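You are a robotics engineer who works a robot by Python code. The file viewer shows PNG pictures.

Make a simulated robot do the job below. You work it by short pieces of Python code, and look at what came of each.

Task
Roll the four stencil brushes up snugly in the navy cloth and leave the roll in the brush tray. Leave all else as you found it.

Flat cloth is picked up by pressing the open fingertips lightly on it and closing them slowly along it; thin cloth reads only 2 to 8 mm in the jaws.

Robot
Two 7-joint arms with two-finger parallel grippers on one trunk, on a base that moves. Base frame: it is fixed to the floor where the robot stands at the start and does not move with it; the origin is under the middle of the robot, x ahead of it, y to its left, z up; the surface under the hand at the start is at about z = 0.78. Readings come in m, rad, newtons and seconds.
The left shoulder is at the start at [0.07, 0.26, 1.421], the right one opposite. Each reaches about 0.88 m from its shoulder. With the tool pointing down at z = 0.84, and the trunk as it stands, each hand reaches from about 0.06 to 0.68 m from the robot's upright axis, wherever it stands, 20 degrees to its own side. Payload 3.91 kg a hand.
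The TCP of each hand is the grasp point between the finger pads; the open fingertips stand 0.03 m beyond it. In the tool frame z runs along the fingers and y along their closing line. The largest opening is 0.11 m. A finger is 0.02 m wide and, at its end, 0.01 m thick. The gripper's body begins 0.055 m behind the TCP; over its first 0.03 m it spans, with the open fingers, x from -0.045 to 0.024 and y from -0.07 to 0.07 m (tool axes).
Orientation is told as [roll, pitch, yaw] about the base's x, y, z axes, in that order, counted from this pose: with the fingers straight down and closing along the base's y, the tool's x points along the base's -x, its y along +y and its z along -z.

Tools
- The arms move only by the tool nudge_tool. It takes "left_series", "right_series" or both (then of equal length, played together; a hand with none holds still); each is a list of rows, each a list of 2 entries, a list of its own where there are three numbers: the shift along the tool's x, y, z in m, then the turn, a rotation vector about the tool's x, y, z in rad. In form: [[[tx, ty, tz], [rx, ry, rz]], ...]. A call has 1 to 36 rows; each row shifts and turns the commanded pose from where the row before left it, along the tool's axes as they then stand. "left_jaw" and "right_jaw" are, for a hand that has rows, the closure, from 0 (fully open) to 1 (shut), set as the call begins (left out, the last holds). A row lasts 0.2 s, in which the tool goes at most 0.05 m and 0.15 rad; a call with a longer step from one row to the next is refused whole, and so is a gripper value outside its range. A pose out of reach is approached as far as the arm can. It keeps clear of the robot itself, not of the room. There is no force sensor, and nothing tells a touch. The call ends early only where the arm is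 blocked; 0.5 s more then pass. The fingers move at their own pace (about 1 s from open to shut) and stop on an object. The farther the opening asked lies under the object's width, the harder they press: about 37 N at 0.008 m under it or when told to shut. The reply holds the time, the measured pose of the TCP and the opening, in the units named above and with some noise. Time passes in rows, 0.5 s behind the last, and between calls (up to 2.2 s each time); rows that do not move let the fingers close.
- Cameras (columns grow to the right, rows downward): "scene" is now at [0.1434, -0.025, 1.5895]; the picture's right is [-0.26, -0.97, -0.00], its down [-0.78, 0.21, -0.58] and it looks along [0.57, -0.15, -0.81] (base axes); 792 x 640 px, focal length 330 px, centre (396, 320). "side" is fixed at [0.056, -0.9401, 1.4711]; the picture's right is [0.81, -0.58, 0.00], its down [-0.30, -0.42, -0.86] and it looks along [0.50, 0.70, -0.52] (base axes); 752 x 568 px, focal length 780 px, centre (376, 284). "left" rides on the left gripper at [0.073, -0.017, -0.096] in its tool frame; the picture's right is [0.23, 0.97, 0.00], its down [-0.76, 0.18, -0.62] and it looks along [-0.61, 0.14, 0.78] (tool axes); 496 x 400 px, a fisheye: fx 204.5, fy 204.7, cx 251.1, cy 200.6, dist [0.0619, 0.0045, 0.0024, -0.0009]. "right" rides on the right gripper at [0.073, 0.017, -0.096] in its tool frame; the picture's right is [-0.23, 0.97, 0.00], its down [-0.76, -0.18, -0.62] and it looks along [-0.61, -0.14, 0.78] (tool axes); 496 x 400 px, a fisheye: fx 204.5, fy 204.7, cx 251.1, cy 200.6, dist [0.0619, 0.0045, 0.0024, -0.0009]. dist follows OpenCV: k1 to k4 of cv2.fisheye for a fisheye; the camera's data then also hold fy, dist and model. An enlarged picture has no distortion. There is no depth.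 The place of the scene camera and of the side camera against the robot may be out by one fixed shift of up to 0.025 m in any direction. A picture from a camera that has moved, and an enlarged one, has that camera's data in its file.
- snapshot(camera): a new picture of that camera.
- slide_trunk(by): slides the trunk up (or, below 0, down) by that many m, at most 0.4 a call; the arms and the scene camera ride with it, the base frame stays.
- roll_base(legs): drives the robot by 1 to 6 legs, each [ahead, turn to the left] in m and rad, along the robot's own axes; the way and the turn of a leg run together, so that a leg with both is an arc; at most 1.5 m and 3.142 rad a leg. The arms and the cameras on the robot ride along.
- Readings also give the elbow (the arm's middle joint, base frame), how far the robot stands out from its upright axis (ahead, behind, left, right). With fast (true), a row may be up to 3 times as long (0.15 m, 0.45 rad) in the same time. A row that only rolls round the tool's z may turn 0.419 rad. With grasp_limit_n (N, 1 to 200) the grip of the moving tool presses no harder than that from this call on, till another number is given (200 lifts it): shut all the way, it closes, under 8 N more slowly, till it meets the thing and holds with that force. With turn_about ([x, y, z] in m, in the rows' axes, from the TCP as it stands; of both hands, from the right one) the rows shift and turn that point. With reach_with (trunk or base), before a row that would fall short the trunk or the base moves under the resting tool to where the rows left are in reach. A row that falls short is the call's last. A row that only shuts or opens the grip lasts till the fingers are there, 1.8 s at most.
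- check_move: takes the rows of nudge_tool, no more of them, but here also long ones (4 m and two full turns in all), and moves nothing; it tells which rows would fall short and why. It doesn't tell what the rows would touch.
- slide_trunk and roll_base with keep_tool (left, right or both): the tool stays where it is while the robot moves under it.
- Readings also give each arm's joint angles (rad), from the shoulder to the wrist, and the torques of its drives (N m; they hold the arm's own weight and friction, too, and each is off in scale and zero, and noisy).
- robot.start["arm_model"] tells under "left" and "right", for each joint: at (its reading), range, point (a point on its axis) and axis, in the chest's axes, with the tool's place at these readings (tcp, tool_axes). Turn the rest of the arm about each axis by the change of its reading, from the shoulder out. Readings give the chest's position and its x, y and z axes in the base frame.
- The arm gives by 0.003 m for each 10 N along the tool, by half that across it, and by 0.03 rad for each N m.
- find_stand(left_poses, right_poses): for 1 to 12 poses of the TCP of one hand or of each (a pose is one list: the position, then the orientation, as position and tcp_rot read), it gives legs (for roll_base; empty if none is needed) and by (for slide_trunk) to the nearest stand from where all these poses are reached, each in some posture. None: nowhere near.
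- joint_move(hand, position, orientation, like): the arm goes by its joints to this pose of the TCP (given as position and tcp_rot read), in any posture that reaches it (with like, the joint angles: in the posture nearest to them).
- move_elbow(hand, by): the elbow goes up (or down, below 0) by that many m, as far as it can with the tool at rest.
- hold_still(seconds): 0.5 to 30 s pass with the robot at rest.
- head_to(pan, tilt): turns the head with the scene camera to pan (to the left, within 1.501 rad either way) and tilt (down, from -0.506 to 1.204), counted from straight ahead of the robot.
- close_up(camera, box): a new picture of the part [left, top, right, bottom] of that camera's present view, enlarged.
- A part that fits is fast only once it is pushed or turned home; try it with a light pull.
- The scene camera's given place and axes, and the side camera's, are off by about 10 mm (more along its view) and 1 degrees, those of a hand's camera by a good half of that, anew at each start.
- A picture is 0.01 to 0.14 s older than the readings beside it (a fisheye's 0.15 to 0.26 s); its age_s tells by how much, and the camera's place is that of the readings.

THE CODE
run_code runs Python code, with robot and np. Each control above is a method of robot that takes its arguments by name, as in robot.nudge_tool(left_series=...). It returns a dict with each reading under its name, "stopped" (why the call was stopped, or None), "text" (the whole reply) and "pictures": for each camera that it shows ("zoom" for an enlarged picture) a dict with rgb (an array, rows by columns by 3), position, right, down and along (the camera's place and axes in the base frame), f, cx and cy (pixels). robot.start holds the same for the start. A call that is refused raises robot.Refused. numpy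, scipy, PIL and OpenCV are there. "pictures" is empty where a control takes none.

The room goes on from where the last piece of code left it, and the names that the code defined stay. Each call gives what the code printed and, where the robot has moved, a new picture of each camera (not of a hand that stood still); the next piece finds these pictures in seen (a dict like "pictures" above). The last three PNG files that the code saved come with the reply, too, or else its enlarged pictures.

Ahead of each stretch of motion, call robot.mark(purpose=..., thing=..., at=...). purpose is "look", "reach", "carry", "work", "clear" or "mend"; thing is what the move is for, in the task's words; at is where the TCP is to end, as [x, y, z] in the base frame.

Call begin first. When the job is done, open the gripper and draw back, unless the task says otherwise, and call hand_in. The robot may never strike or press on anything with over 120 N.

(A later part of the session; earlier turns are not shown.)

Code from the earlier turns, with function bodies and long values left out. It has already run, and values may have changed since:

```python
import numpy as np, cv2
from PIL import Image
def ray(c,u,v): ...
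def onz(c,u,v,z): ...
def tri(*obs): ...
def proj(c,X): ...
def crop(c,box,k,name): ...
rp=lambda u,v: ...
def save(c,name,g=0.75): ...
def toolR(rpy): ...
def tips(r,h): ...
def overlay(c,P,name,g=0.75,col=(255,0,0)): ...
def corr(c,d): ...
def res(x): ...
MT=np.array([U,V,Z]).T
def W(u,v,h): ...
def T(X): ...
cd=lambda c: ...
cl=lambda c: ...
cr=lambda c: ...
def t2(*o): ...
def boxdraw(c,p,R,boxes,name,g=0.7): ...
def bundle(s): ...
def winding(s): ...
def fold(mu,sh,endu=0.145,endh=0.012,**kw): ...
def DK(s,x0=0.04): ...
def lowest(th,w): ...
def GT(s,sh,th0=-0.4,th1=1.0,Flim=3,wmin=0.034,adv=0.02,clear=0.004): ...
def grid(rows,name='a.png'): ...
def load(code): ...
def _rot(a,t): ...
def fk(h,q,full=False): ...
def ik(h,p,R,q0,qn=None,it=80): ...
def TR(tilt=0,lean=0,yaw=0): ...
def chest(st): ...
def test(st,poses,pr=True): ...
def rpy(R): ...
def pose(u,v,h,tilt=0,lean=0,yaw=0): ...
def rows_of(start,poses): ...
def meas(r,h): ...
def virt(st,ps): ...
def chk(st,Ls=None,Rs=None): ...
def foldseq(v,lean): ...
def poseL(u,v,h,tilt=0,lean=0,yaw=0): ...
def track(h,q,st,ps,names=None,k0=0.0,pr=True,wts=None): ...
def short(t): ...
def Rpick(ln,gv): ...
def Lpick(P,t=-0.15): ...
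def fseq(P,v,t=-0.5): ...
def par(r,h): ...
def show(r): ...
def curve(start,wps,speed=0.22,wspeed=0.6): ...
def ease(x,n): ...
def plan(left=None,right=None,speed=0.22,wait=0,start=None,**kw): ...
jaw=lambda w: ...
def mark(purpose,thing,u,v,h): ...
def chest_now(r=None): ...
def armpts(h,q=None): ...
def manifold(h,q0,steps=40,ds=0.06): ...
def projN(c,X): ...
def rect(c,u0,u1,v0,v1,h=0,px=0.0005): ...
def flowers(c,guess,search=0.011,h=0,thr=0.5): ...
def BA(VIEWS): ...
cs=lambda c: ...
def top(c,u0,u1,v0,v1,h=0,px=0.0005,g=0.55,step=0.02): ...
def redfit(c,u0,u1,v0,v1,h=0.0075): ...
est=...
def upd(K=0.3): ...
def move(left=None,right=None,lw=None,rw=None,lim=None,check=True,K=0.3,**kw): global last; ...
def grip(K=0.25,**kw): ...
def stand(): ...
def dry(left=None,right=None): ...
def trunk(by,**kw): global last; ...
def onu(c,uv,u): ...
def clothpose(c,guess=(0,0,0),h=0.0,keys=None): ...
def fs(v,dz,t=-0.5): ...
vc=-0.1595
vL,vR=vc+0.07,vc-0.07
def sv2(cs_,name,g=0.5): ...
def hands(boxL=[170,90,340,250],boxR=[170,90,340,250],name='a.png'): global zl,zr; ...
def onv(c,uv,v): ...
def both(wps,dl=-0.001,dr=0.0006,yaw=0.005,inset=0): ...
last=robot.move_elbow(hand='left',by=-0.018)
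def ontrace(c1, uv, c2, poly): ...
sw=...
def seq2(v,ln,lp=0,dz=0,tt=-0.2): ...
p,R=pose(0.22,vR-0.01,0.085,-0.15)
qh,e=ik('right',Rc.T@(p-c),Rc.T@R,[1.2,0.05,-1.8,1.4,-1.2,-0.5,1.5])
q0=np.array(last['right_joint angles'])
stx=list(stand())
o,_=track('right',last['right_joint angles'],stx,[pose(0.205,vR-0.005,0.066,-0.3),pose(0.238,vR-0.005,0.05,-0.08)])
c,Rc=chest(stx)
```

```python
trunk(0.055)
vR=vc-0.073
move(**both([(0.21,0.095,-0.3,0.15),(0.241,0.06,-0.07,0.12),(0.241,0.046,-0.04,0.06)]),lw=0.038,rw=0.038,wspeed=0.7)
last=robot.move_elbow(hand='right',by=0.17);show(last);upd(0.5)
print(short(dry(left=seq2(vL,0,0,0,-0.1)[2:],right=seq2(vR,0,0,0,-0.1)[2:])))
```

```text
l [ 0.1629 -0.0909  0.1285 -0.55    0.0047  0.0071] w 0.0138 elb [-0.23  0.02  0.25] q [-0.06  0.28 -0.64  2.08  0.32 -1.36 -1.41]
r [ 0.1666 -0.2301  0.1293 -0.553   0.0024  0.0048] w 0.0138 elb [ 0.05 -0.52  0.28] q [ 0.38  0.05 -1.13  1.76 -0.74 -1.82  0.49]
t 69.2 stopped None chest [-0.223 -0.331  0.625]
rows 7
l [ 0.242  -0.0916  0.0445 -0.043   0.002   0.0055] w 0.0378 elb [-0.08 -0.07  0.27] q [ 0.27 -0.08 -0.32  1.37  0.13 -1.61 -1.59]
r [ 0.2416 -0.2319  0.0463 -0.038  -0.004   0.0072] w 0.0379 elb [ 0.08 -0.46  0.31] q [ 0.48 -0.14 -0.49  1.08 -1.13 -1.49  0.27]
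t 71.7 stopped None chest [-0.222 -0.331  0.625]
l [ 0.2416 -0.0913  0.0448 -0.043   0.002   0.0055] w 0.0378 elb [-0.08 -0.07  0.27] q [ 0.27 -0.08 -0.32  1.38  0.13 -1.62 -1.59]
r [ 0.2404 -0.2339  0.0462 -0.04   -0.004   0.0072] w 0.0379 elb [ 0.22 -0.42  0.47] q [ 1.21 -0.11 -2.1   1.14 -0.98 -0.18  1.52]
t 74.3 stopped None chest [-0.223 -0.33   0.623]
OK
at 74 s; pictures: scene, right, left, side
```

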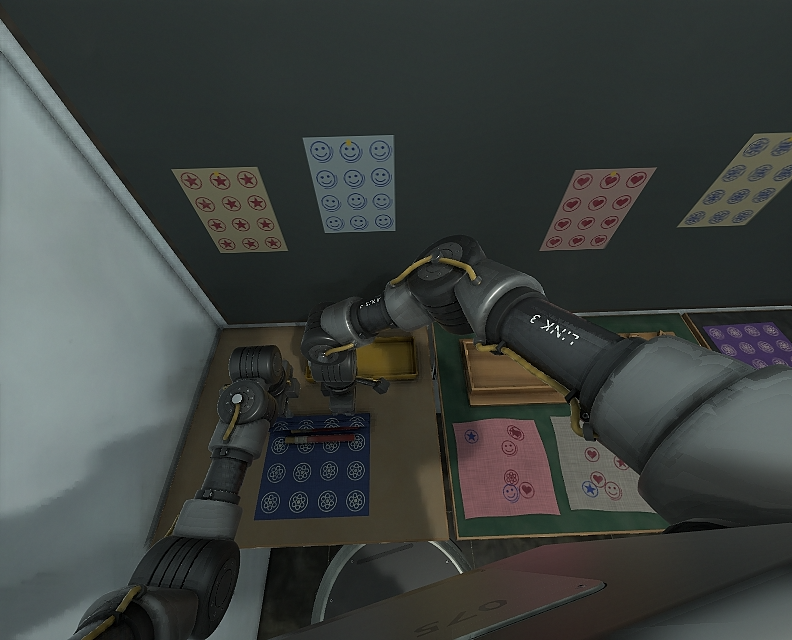

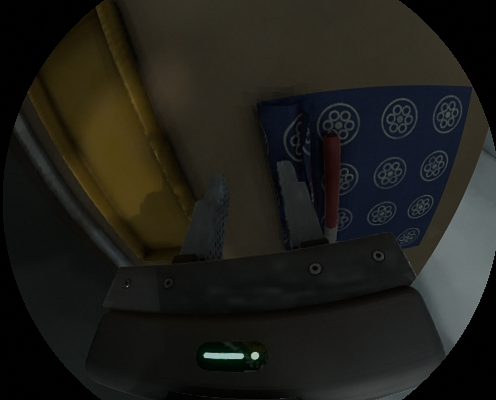

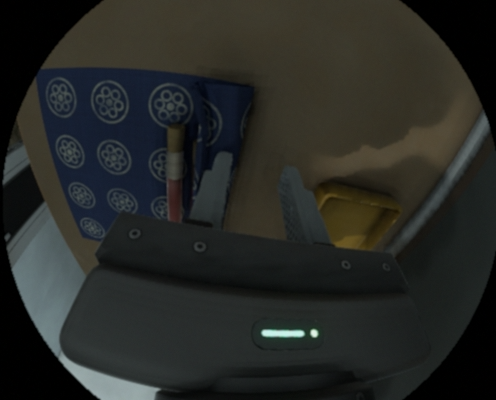

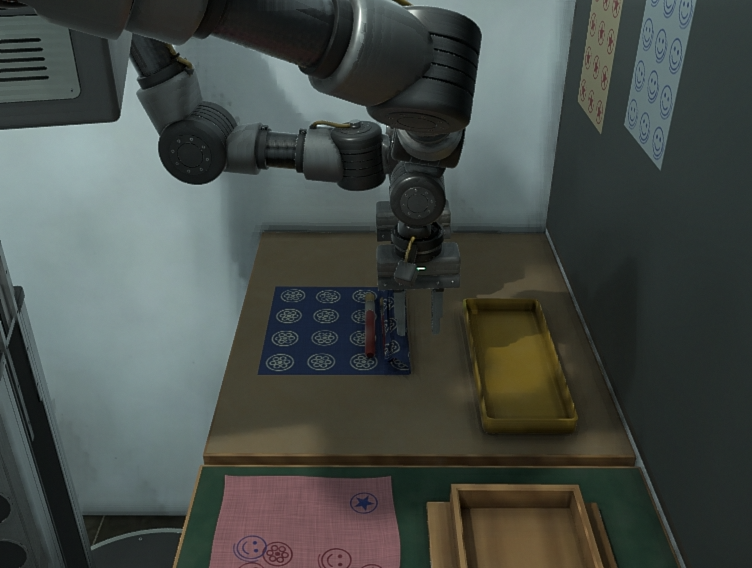

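```python
mark('work','navy cloth, smooth the hem over the brushes',0.13,vR,0.04)
move(**both([(0.236,0.0388,-0.04,0.04),(0.20,0.0385,-0.04,0.05),(0.16,0.039,-0.04,0.07),(0.12,0.04,-0.03,0.1)]))
hands([270,70,430,230],[80,80,240,240])
zd=robot.close_up(camera='side',box=[335,255,445,385])['pictures']['zoom'];save(zd,'b.png',0.5)
```

```text
rows 11
l [ 0.1195 -0.089   0.0413 -0.029  -0.005   0.0037] w 0.0378 elb [-0.2  -0.06  0.24] q [-0.03  0.03 -0.35  1.76  0.12 -1.7  -1.56]
r [ 0.1215 -0.2312  0.0397 -0.031   0.007   0.0068] w 0.0379 elb [ 0.21 -0.42  0.44] q [ 1.12 -0.13 -2.08  1.44 -1.07 -0.42  1.81]
t 76.9 stopped None chest [-0.223 -0.332  0.625]
at 77 s; pictures: scene, right, left, side, a.png, b.png
```

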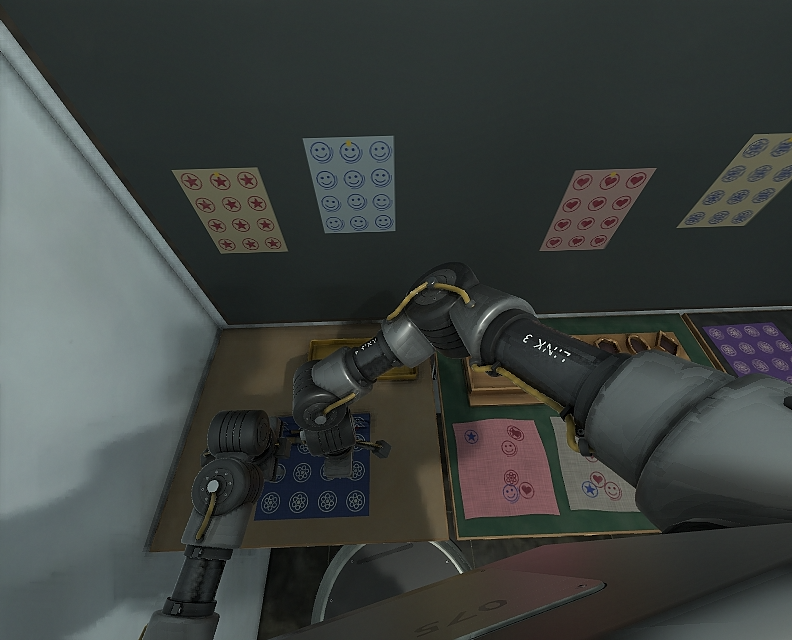

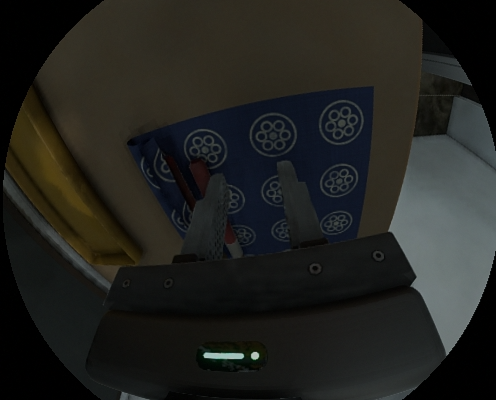

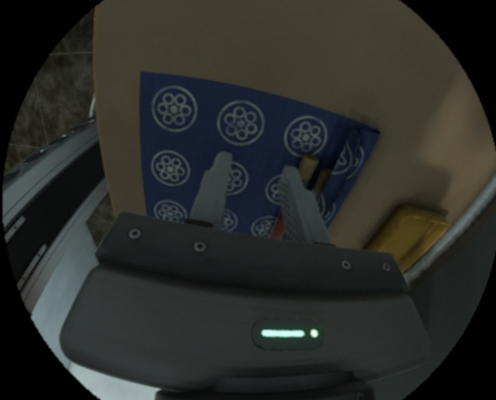

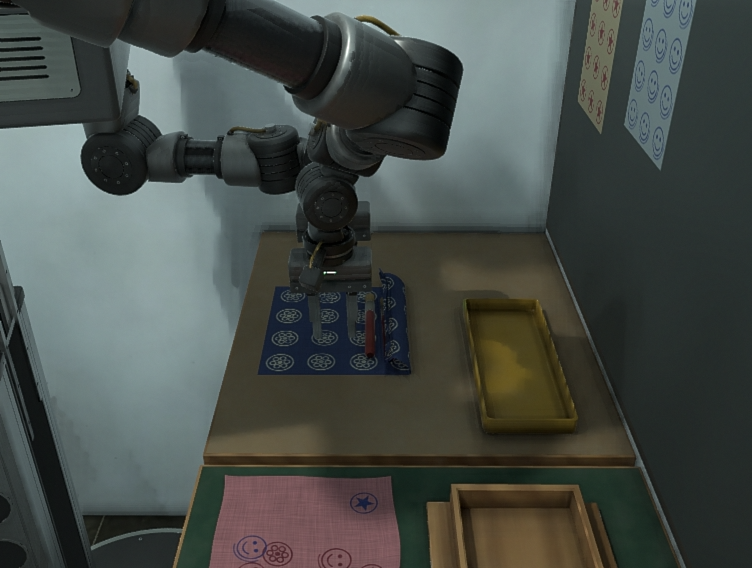

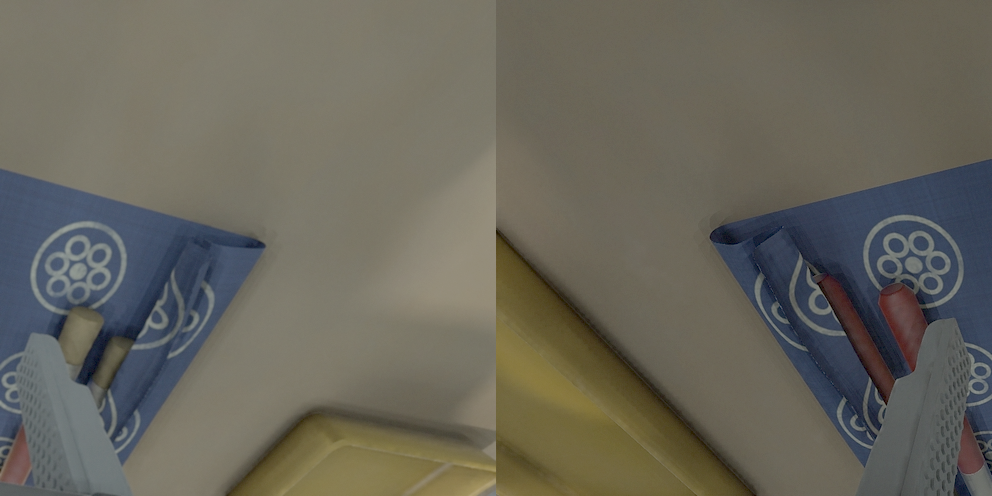

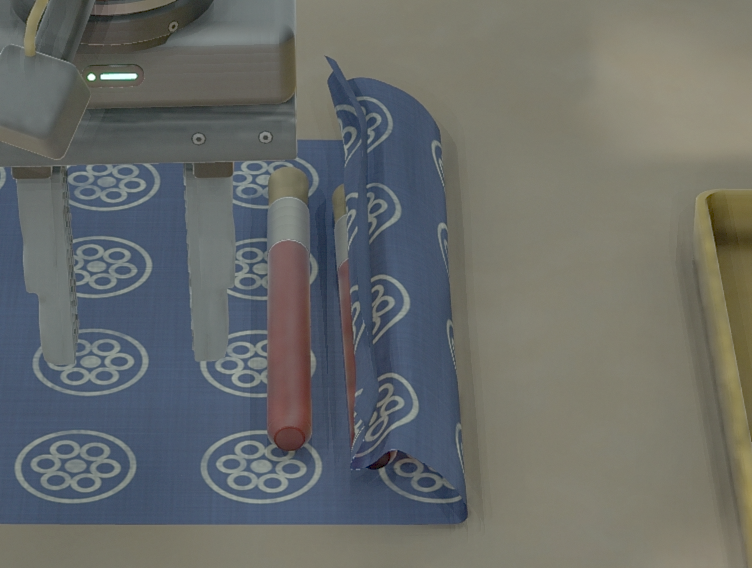

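```python
ks=[(i,j) for i in(0,1) for j in range(4)]
pl=clothpose(cl(robot.snapshot(camera='left')['pictures']['left']),(0.013,vc,0),keys=ks);pr_=clothpose(cr(robot.snapshot(camera='right')['pictures']['right']),(0.013,vc,0),keys=ks)
sn=robot.close_up(camera='scene',box=[235,400,395,530])['pictures']['zoom'];ps=clothpose(cs(sn),(0.013,vc,0),keys=ks)
print(pl,pr_,ps)
vR=vc-0.07
mark('reach','navy cloth, near edge',0.036,vR,0.0)
move(**both([(0.055,0.028,-0.01,0.15),(0.0365,0.008,0,0.08)],dl=-0.0004,dr=0.0004),lw=0.031,rw=0.031,K=0.45)
hands();print(est)
```

```text
[ 0.0125 -0.1584  0.0028  4.      0.0001] [ 0.0119 -0.1597 -0.004   4.      0.0002] [ 0.0121 -0.1587  0.002   5.      0.0001]
rows 5
l [ 0.0344 -0.0883  0.0076 -0.003  -0.005   0.0056] w 0.031 elb [-0.27 -0.05  0.25] q [-0.23  0.09 -0.36  1.84  0.12 -1.6  -1.54]
r [ 0.0364 -0.2288  0.0098 -0.001  -0.002   0.004 ] w 0.0309 elb [ 0.16 -0.41  0.4 ] q [ 0.96 -0.2  -2.09  1.43 -1.11 -0.54  1.88]
t 78.4 stopped None chest [-0.223 -0.33   0.625]
{'left': array([ 0.0353, -0.089 ,  0.0078, -0.0013, -0.0023,  0.0053]), 'right': array([ 0.0367, -0.2292,  0.0088, -0.0004, -0.0009,  0.0046])}
at 78 s; pictures: scene, right, left, side, a.png
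```

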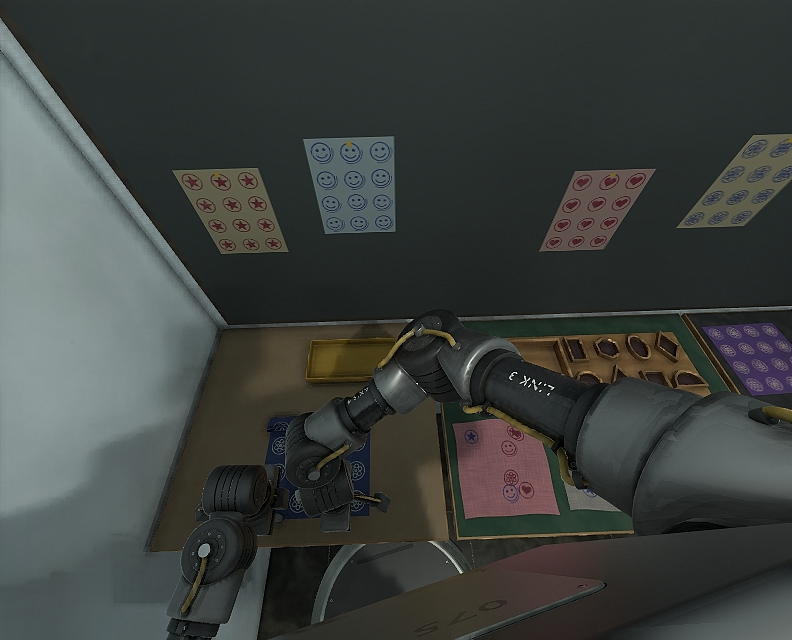

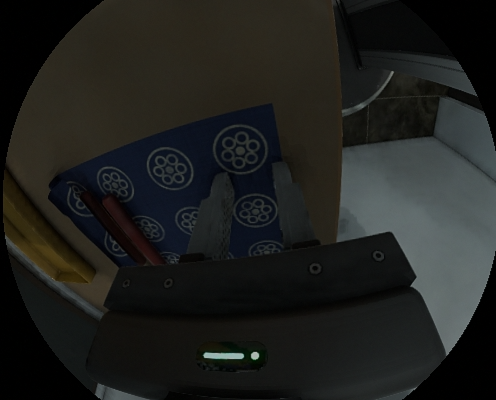

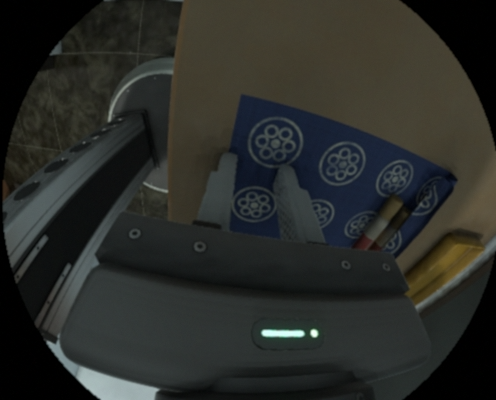

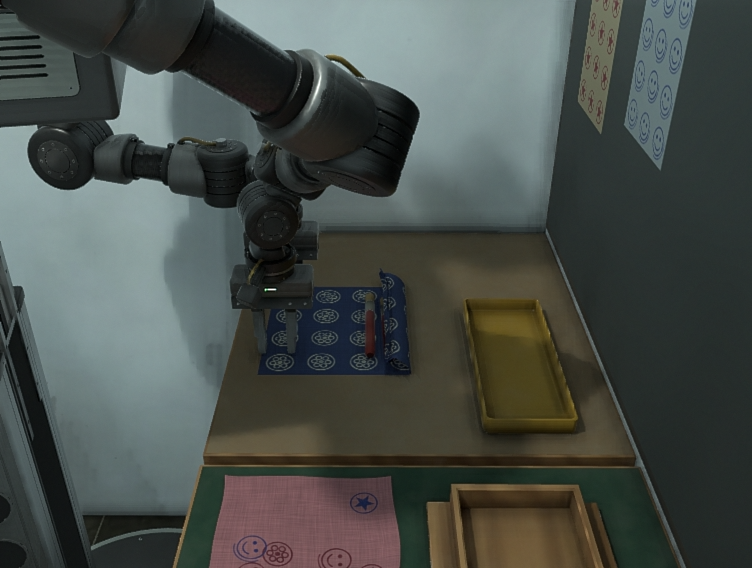

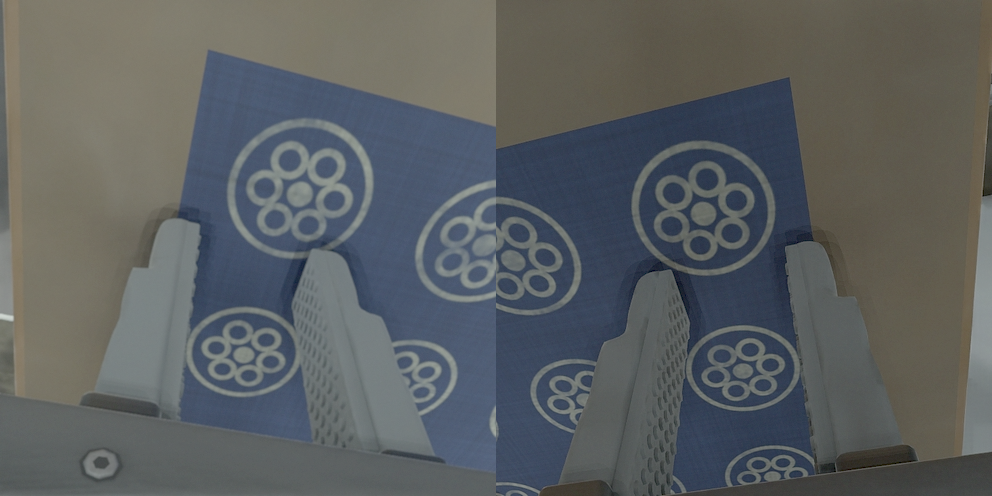

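```python
tL=np.array(last['left_joint torques']);tR=np.array(last['right_joint torques'])
move(**both([(0.035,0.0003,0)],dl=0,dr=0,yaw=0.002),speed=0.018,K=0,check=False)
print(np.array(last['left_joint torques'])-tL,np.array(last['right_joint torques'])-tR)
mark('work','navy cloth, near edge',0.035,vR,0.0)
grip(lw=0,rw=0,lim=10,n=3,K=0)
hands()
zd=robot.close_up(camera='side',box=[245,265,435,390])['pictures']['zoom'];save(zd,'b.png',0.55)
```

```text
rows 4
l [ 0.0371 -0.0887  0.0014 -0.003  -0.003   0.0056] w 0.031 elb [-0.27 -0.05  0.25] q [-0.22  0.08 -0.36  1.82  0.12 -1.58 -1.54]
r [ 0.034  -0.2284  0.0018 -0.003   0.      0.004 ] w 0.0308 elb [ 0.16 -0.4   0.4 ] q [ 0.94 -0.2  -2.1   1.4  -1.09 -0.55  1.86]
t 79.5 stopped None chest [-0.224 -0.331  0.625]
[-1.46  1.   -0.69 -2.53 -0.12  0.31  0.02] [-1.84 -0.13 -0.69  0.05  0.06  0.37  0.03]
l [ 0.0374 -0.0885  0.0014 -0.005   0.003   0.0046] w 0.0019 elb [-0.27 -0.05  0.25] q [-0.22  0.09 -0.37  1.82  0.12 -1.58 -1.52]
r [ 0.0337 -0.2281  0.0018  0.      0.006  -0.002 ] w 0.0017 elb [ 0.16 -0.41  0.4 ] q [ 0.94 -0.2  -2.1   1.4  -1.08 -0.55  1.86]
t 82.0 stopped None chest [-0.223 -0.331  0.625]
at 82 s; pictures: scene, right, left, side, a.png, b.png
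```

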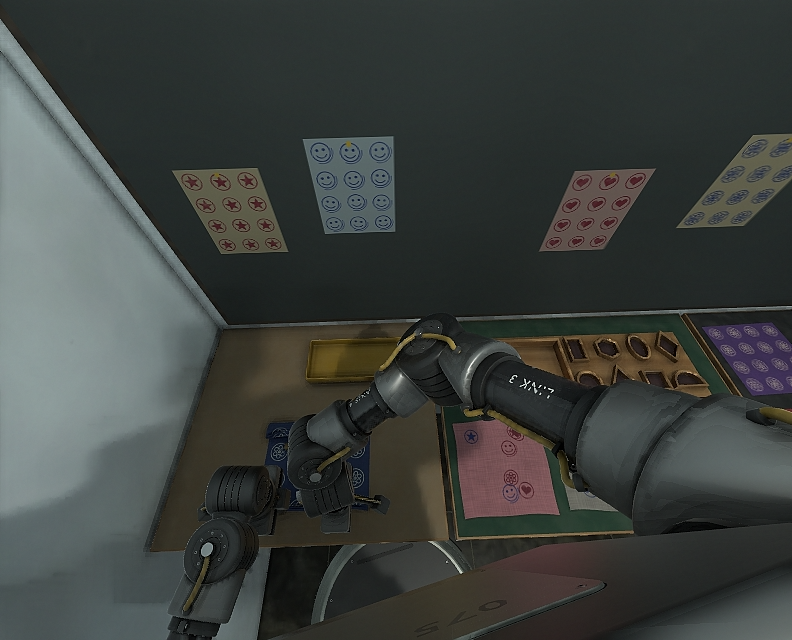

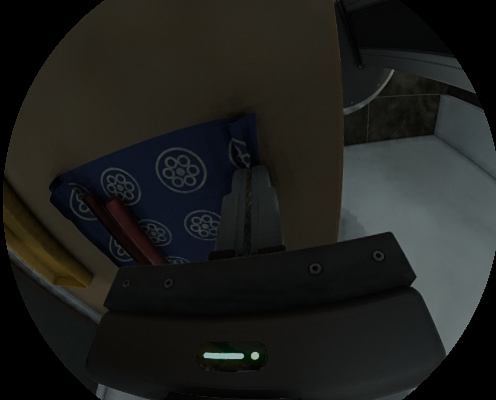

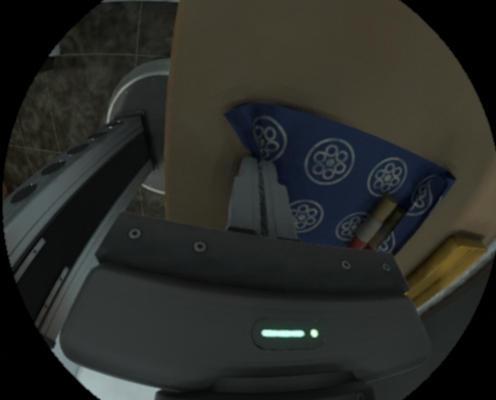

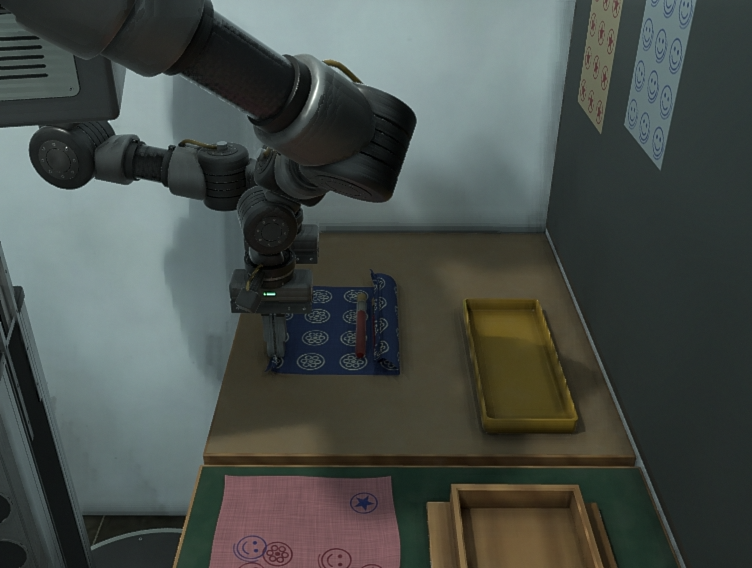

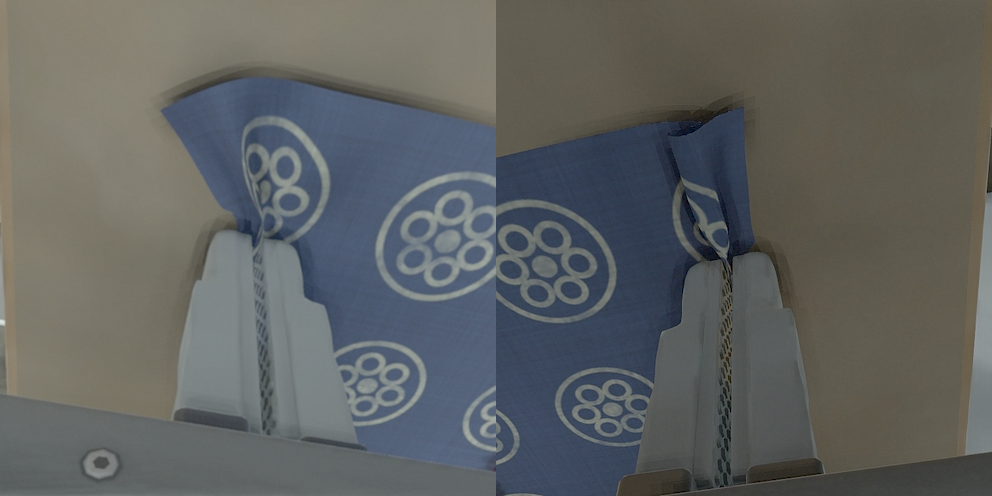

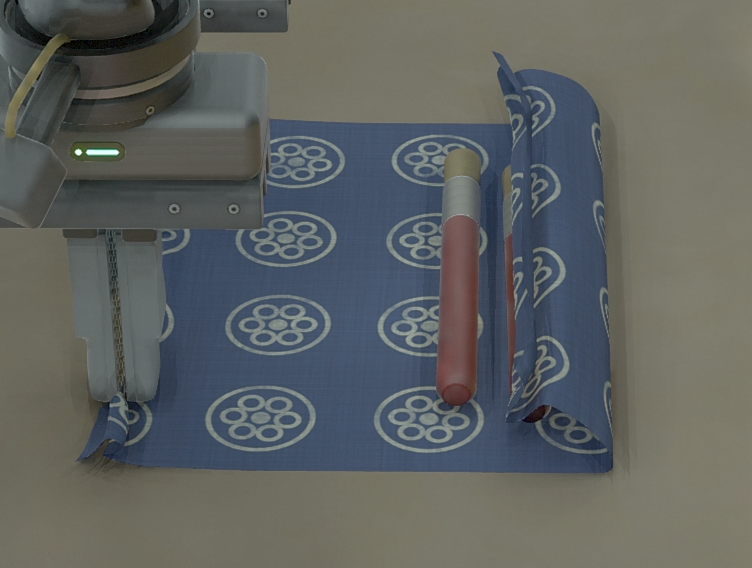

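```python
print(onv(cd(zd),(456,393),vc-0.0835),onv(cd(zd),(459,160),vc+0.07))
est['left'][0]=0.0368;est['right'][0]=0.0342;est['left'][1]=-0.0888;est['right'][1]=-0.2286
vL,vR=-0.0892,-0.2282
N0={'left':0.157,'right':0.1575};L0={'left':0.157-0.0378,'right':0.1575-0.0352}
def inv(h,al,dn=0,slack=0.002,tilt=0,sp=None):
    al=np.radians(al);r=0.0092;n=N0[h]+dn;f=L0[h]+dn-r*(np.pi-al)-slack
    w=(n-r*np.sin(al)+f*np.cos(al),vL if h=='left' else vR,0.0105+r*np.cos(al)+f*np.sin(al),tilt,0,0.002)
    return w+((sp,) if sp else ())
def arc2(lst): return {h:[inv(h,*a) for a in lst] for h in('left','right')}
mark('work','navy cloth, long end over the brushes',0.265,vR,0.02)
move(**arc2([(172,0,0.001,0,0.05),(155,0,0.003,-0.03),(130,0,0.003,-0.08),(105,0,0.003,-0.1),(80,0,0.002,-0.1)]),speed=0.11,lim=15,lw=0,rw=0)
hands([120,60,380,260],[130,60,390,260])
zd=robot.close_up(camera='side',box=[300,210,460,390])['pictures']['zoom'];save(zd,'b.png',0.55)
Image.fromarray(np.hstack([np.clip(255*(robot.snapshot(camera=h)['pictures'][h]['rgb'][30:260,100:400]/255.)**0.5,0,255).astype(np.uint8).repeat(2,0).repeat(2,1) for h in('left','right')])).save('a.png')
```

```text
[ 0.1579 -0.243   0.0102] [ 0.1566 -0.0895  0.0149]
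rows 11
l [ 0.1637 -0.0903  0.1133 -0.098   0.001   0.0015] w 0.0019 elb [-0.15 -0.06  0.25] q [ 0.08  0.01 -0.36  1.87  0.09 -1.85 -1.52]
r [ 0.1683 -0.2285  0.1132 -0.094   0.005   0.0005] w 0.0017 elb [ 0.23 -0.43  0.5 ] q [ 1.27 -0.1  -1.98  1.56 -1.21 -0.39  1.9 ]
t 84.8 stopped None chest [-0.222 -0.33   0.623]
at 85 s; pictures: scene, right, left, side, b.png, a.png
```

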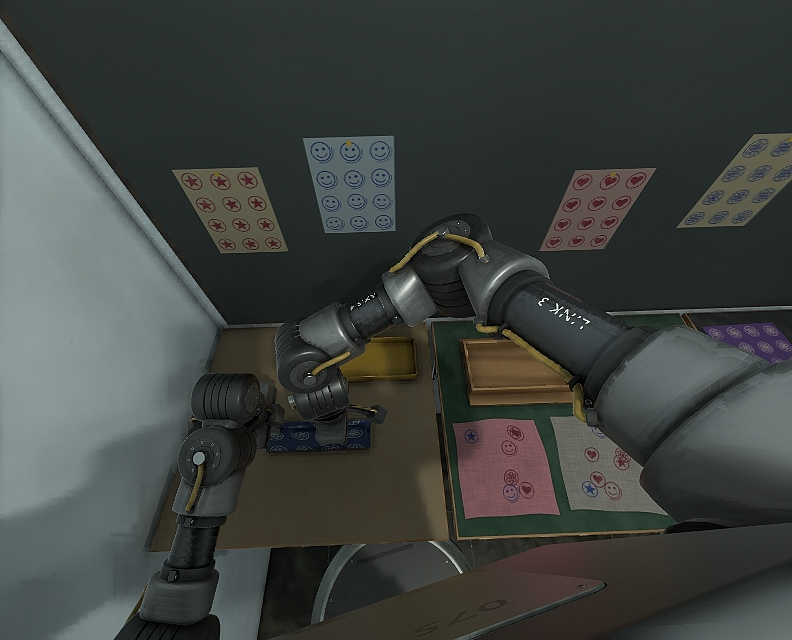

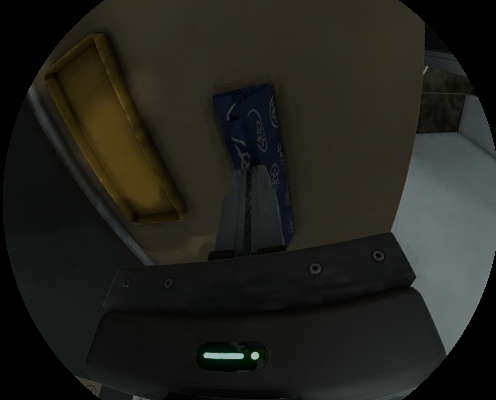

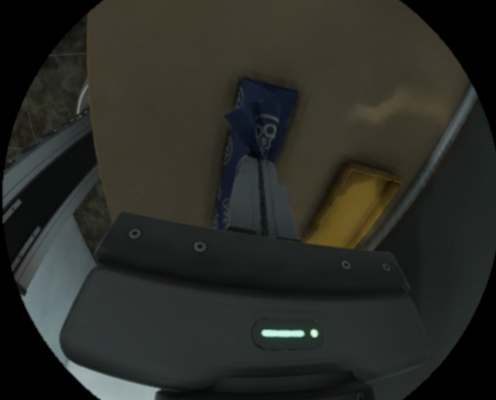

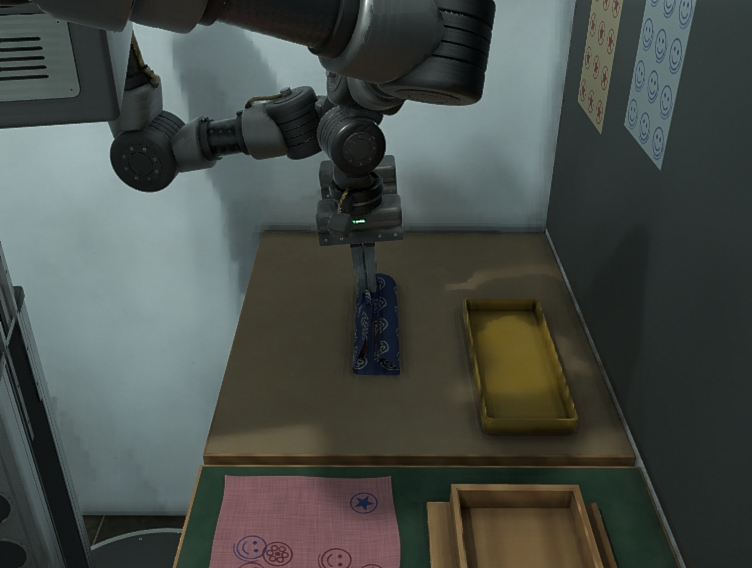

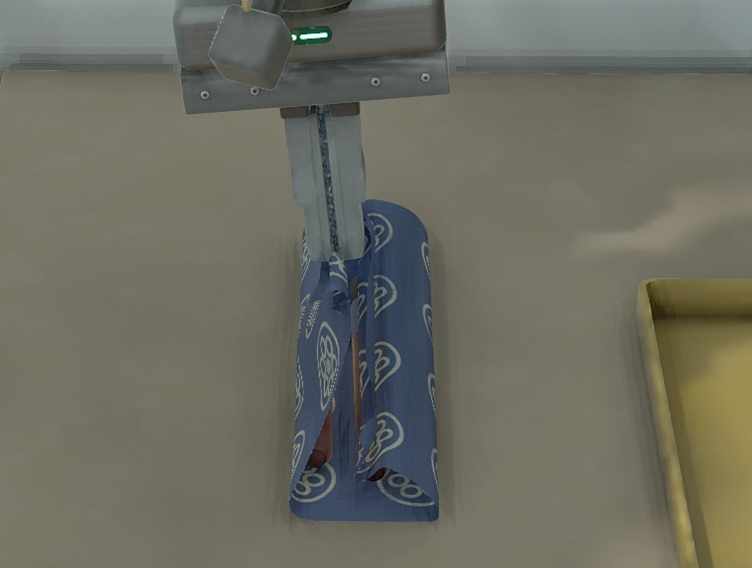

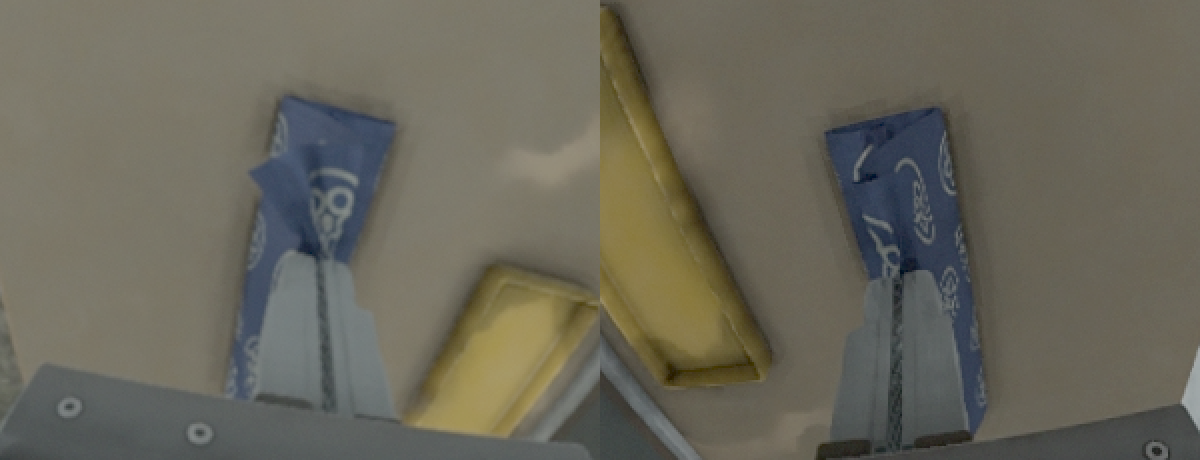

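```python
move(**arc2([(62,0.003,0.001,-0.05),(48,0.008,0,0),(36,0.012,0,0.05)]),speed=0.06)
zd=robot.close_up(camera='side',box=[330,300,455,394])['pictures']['zoom'];save(zd,'b.png',0.5)
sn=robot.close_up(camera='scene',box=[250,380,390,470])['pictures']['zoom'];save(sn,'c.png',0.5)
```

```text
rows 10
l [ 0.2499 -0.0896  0.0814  0.047   0.002   0.0027] w 0.0019 elb [-0.05 -0.07  0.28] q [ 0.35 -0.1  -0.29  1.37  0.07 -1.78 -1.56]
r [ 0.2548 -0.2276  0.0838  0.045   0.004   0.0012] w 0.0017 elb [ 0.23 -0.43  0.5 ] q [ 1.26 -0.09 -2.02  1.11 -1.07 -0.06  1.46]
t 87.5 stopped None chest [-0.222 -0.33   0.623]
at 88 s; pictures: scene, right, left, side, b.png, c.png
```

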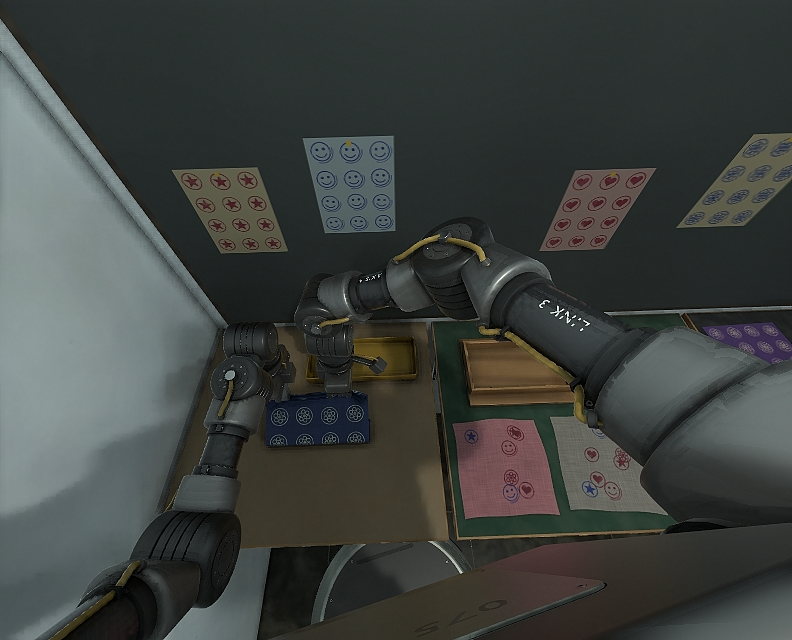

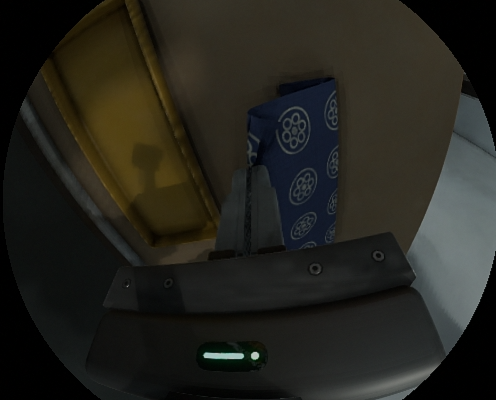

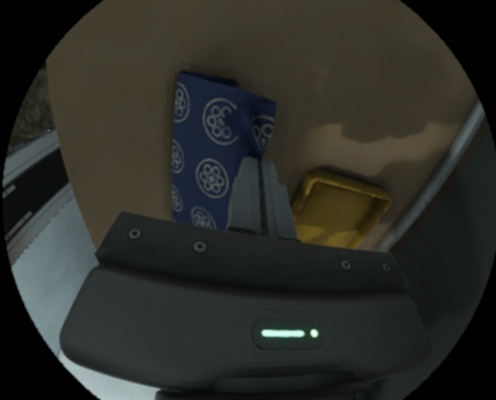

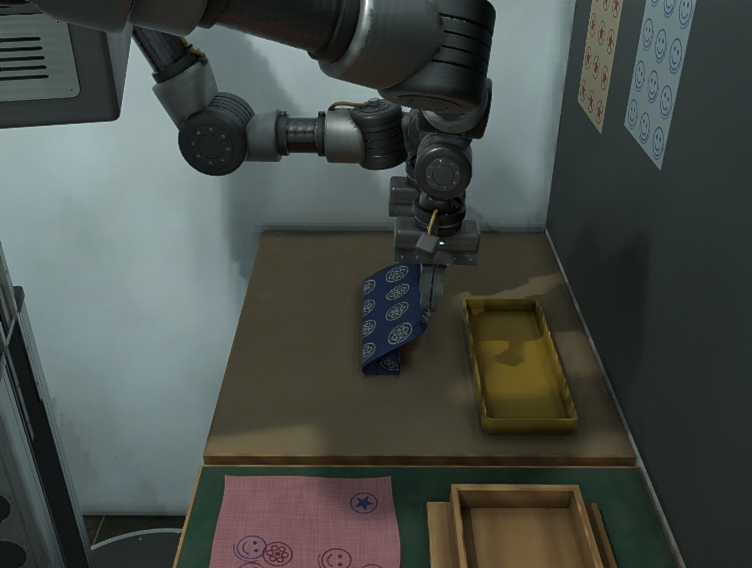

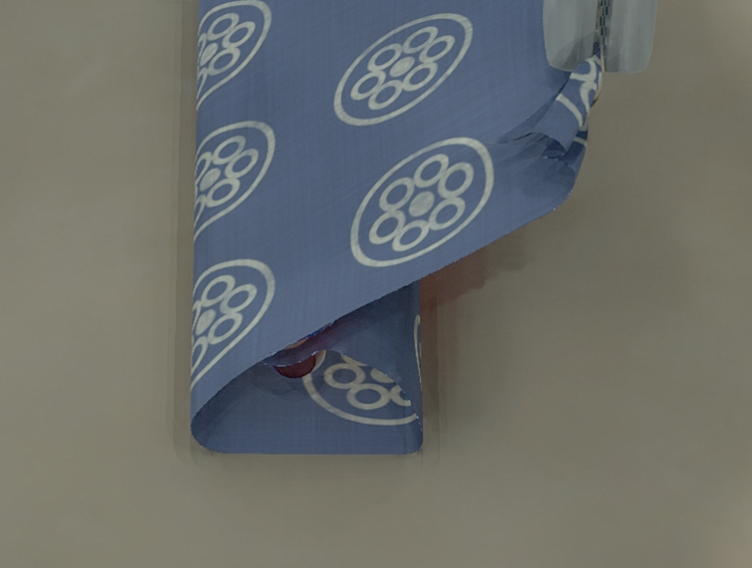

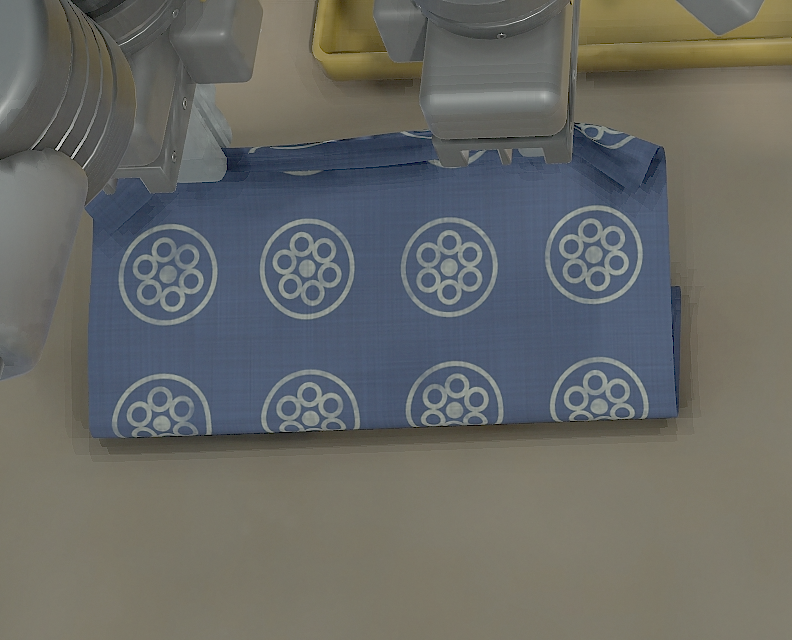

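```python
def inv2(h,al,ex=0,tilt=0,sp=None):
    a=np.radians(al);r2=0.0135;f=L0[h]+0.012-0.0231-0.0272-r2*(np.radians(36)-a)+ex;c=0.194-(0.0012 if h=='left' else 0)
    w=(c-r2*np.sin(a)+f*np.cos(a),vL if h=='left' else vR,0.023+r2*np.cos(a)+f*np.sin(a),tilt,0,0.002)
    return w+((sp,) if sp else ())
def arc3(lst): return {h:[inv2(h,*a) for a in lst] for h in('left','right')}
move(**arc3([(24,0.003,0.08),(10,0.006,0.12)]),speed=0.04)
zd=robot.close_up(camera='side',box=[330,300,455,394])['pictures']['zoom'];save(zd,'b.png',0.5)
sn=robot.close_up(camera='scene',box=[250,380,390,470])['pictures']['zoom'];save(sn,'c.png',0.5)
```

```text
rows 7
l [ 0.2689 -0.0896  0.0503  0.117   0.002  -0.0002] w 0.0019 elb [-0.02 -0.07  0.3 ] q [ 0.45 -0.13 -0.26  1.1   0.06 -1.69 -1.56]
r [ 0.274  -0.2292  0.0499  0.121   0.003   0.0014] w 0.0017 elb [ 0.21 -0.4   0.47] q [ 1.18 -0.18 -2.08  0.76 -1.03  0.15  1.27]
t 89.3 stopped None chest [-0.222 -0.33   0.623]
at 90 s; pictures: scene, right, left, side, b.png, c.png
```

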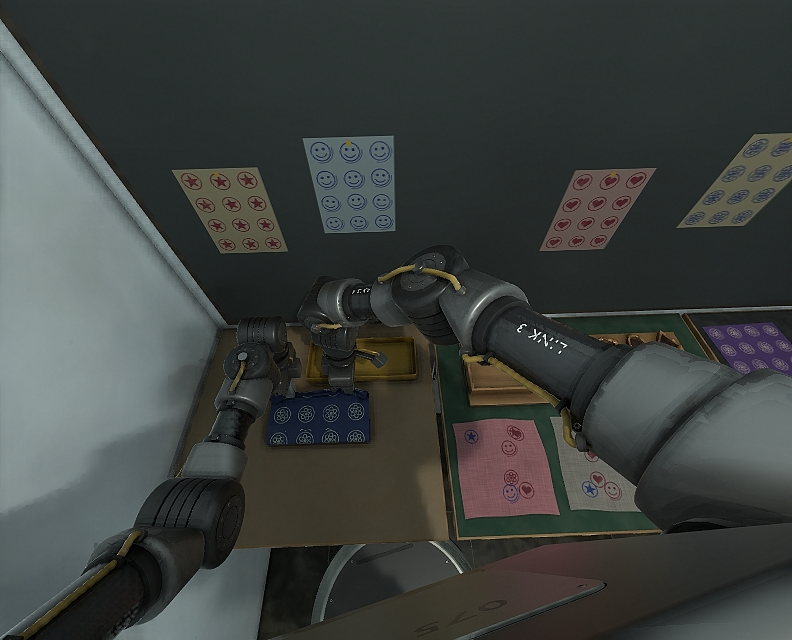

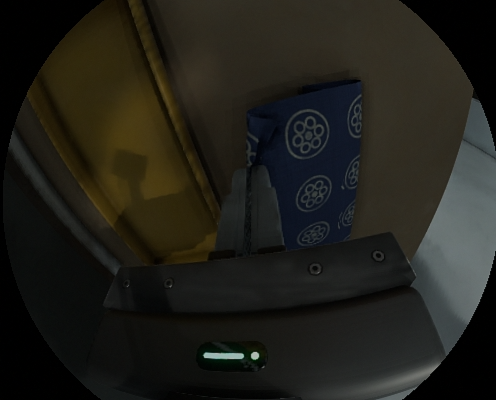

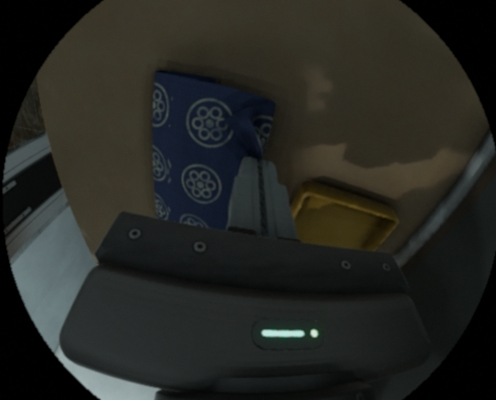

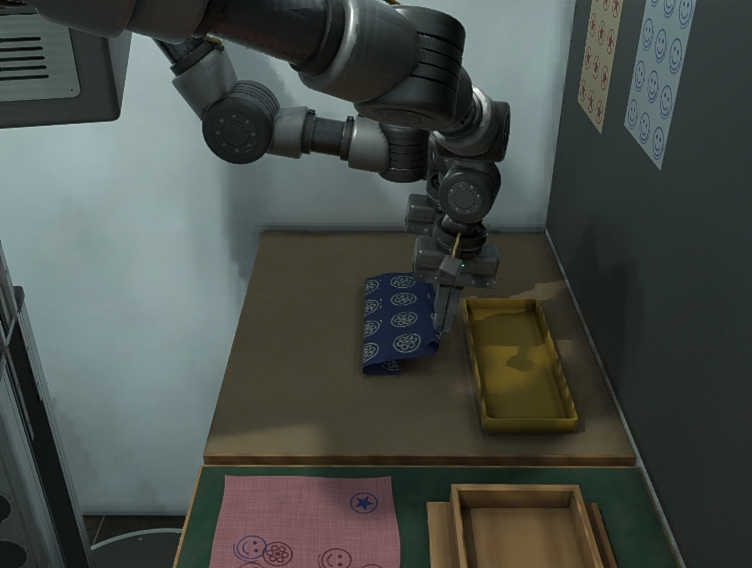

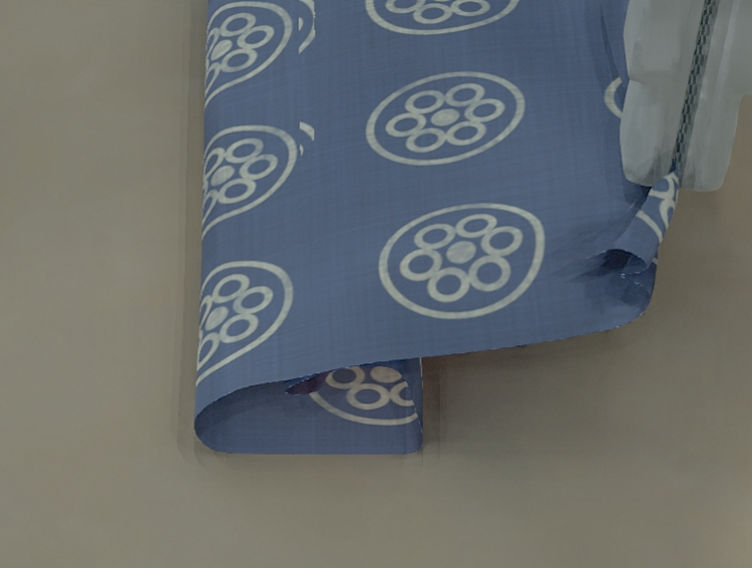

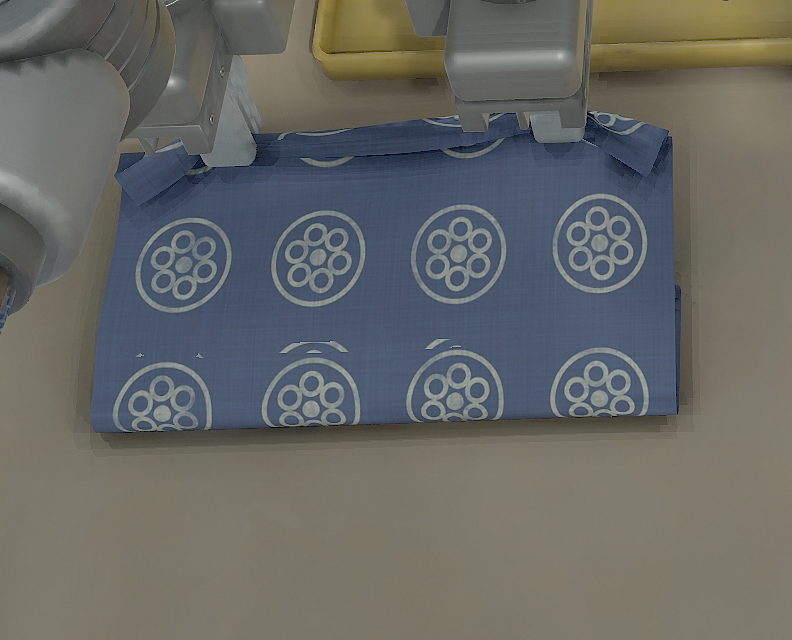

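```python
hands([140,60,220,150],[295,70,375,160])
zd=robot.close_up(camera='side',box=[350,265,440,380])['pictures']['zoom'];save(zd,'b.png',0.5)
sn=robot.close_up(camera='scene',box=[275,410,365,455])['pictures']['zoom'];save(sn,'c.png',0.5)
```

```text
at 91 s; pictures: a.png, b.png, c.png
```

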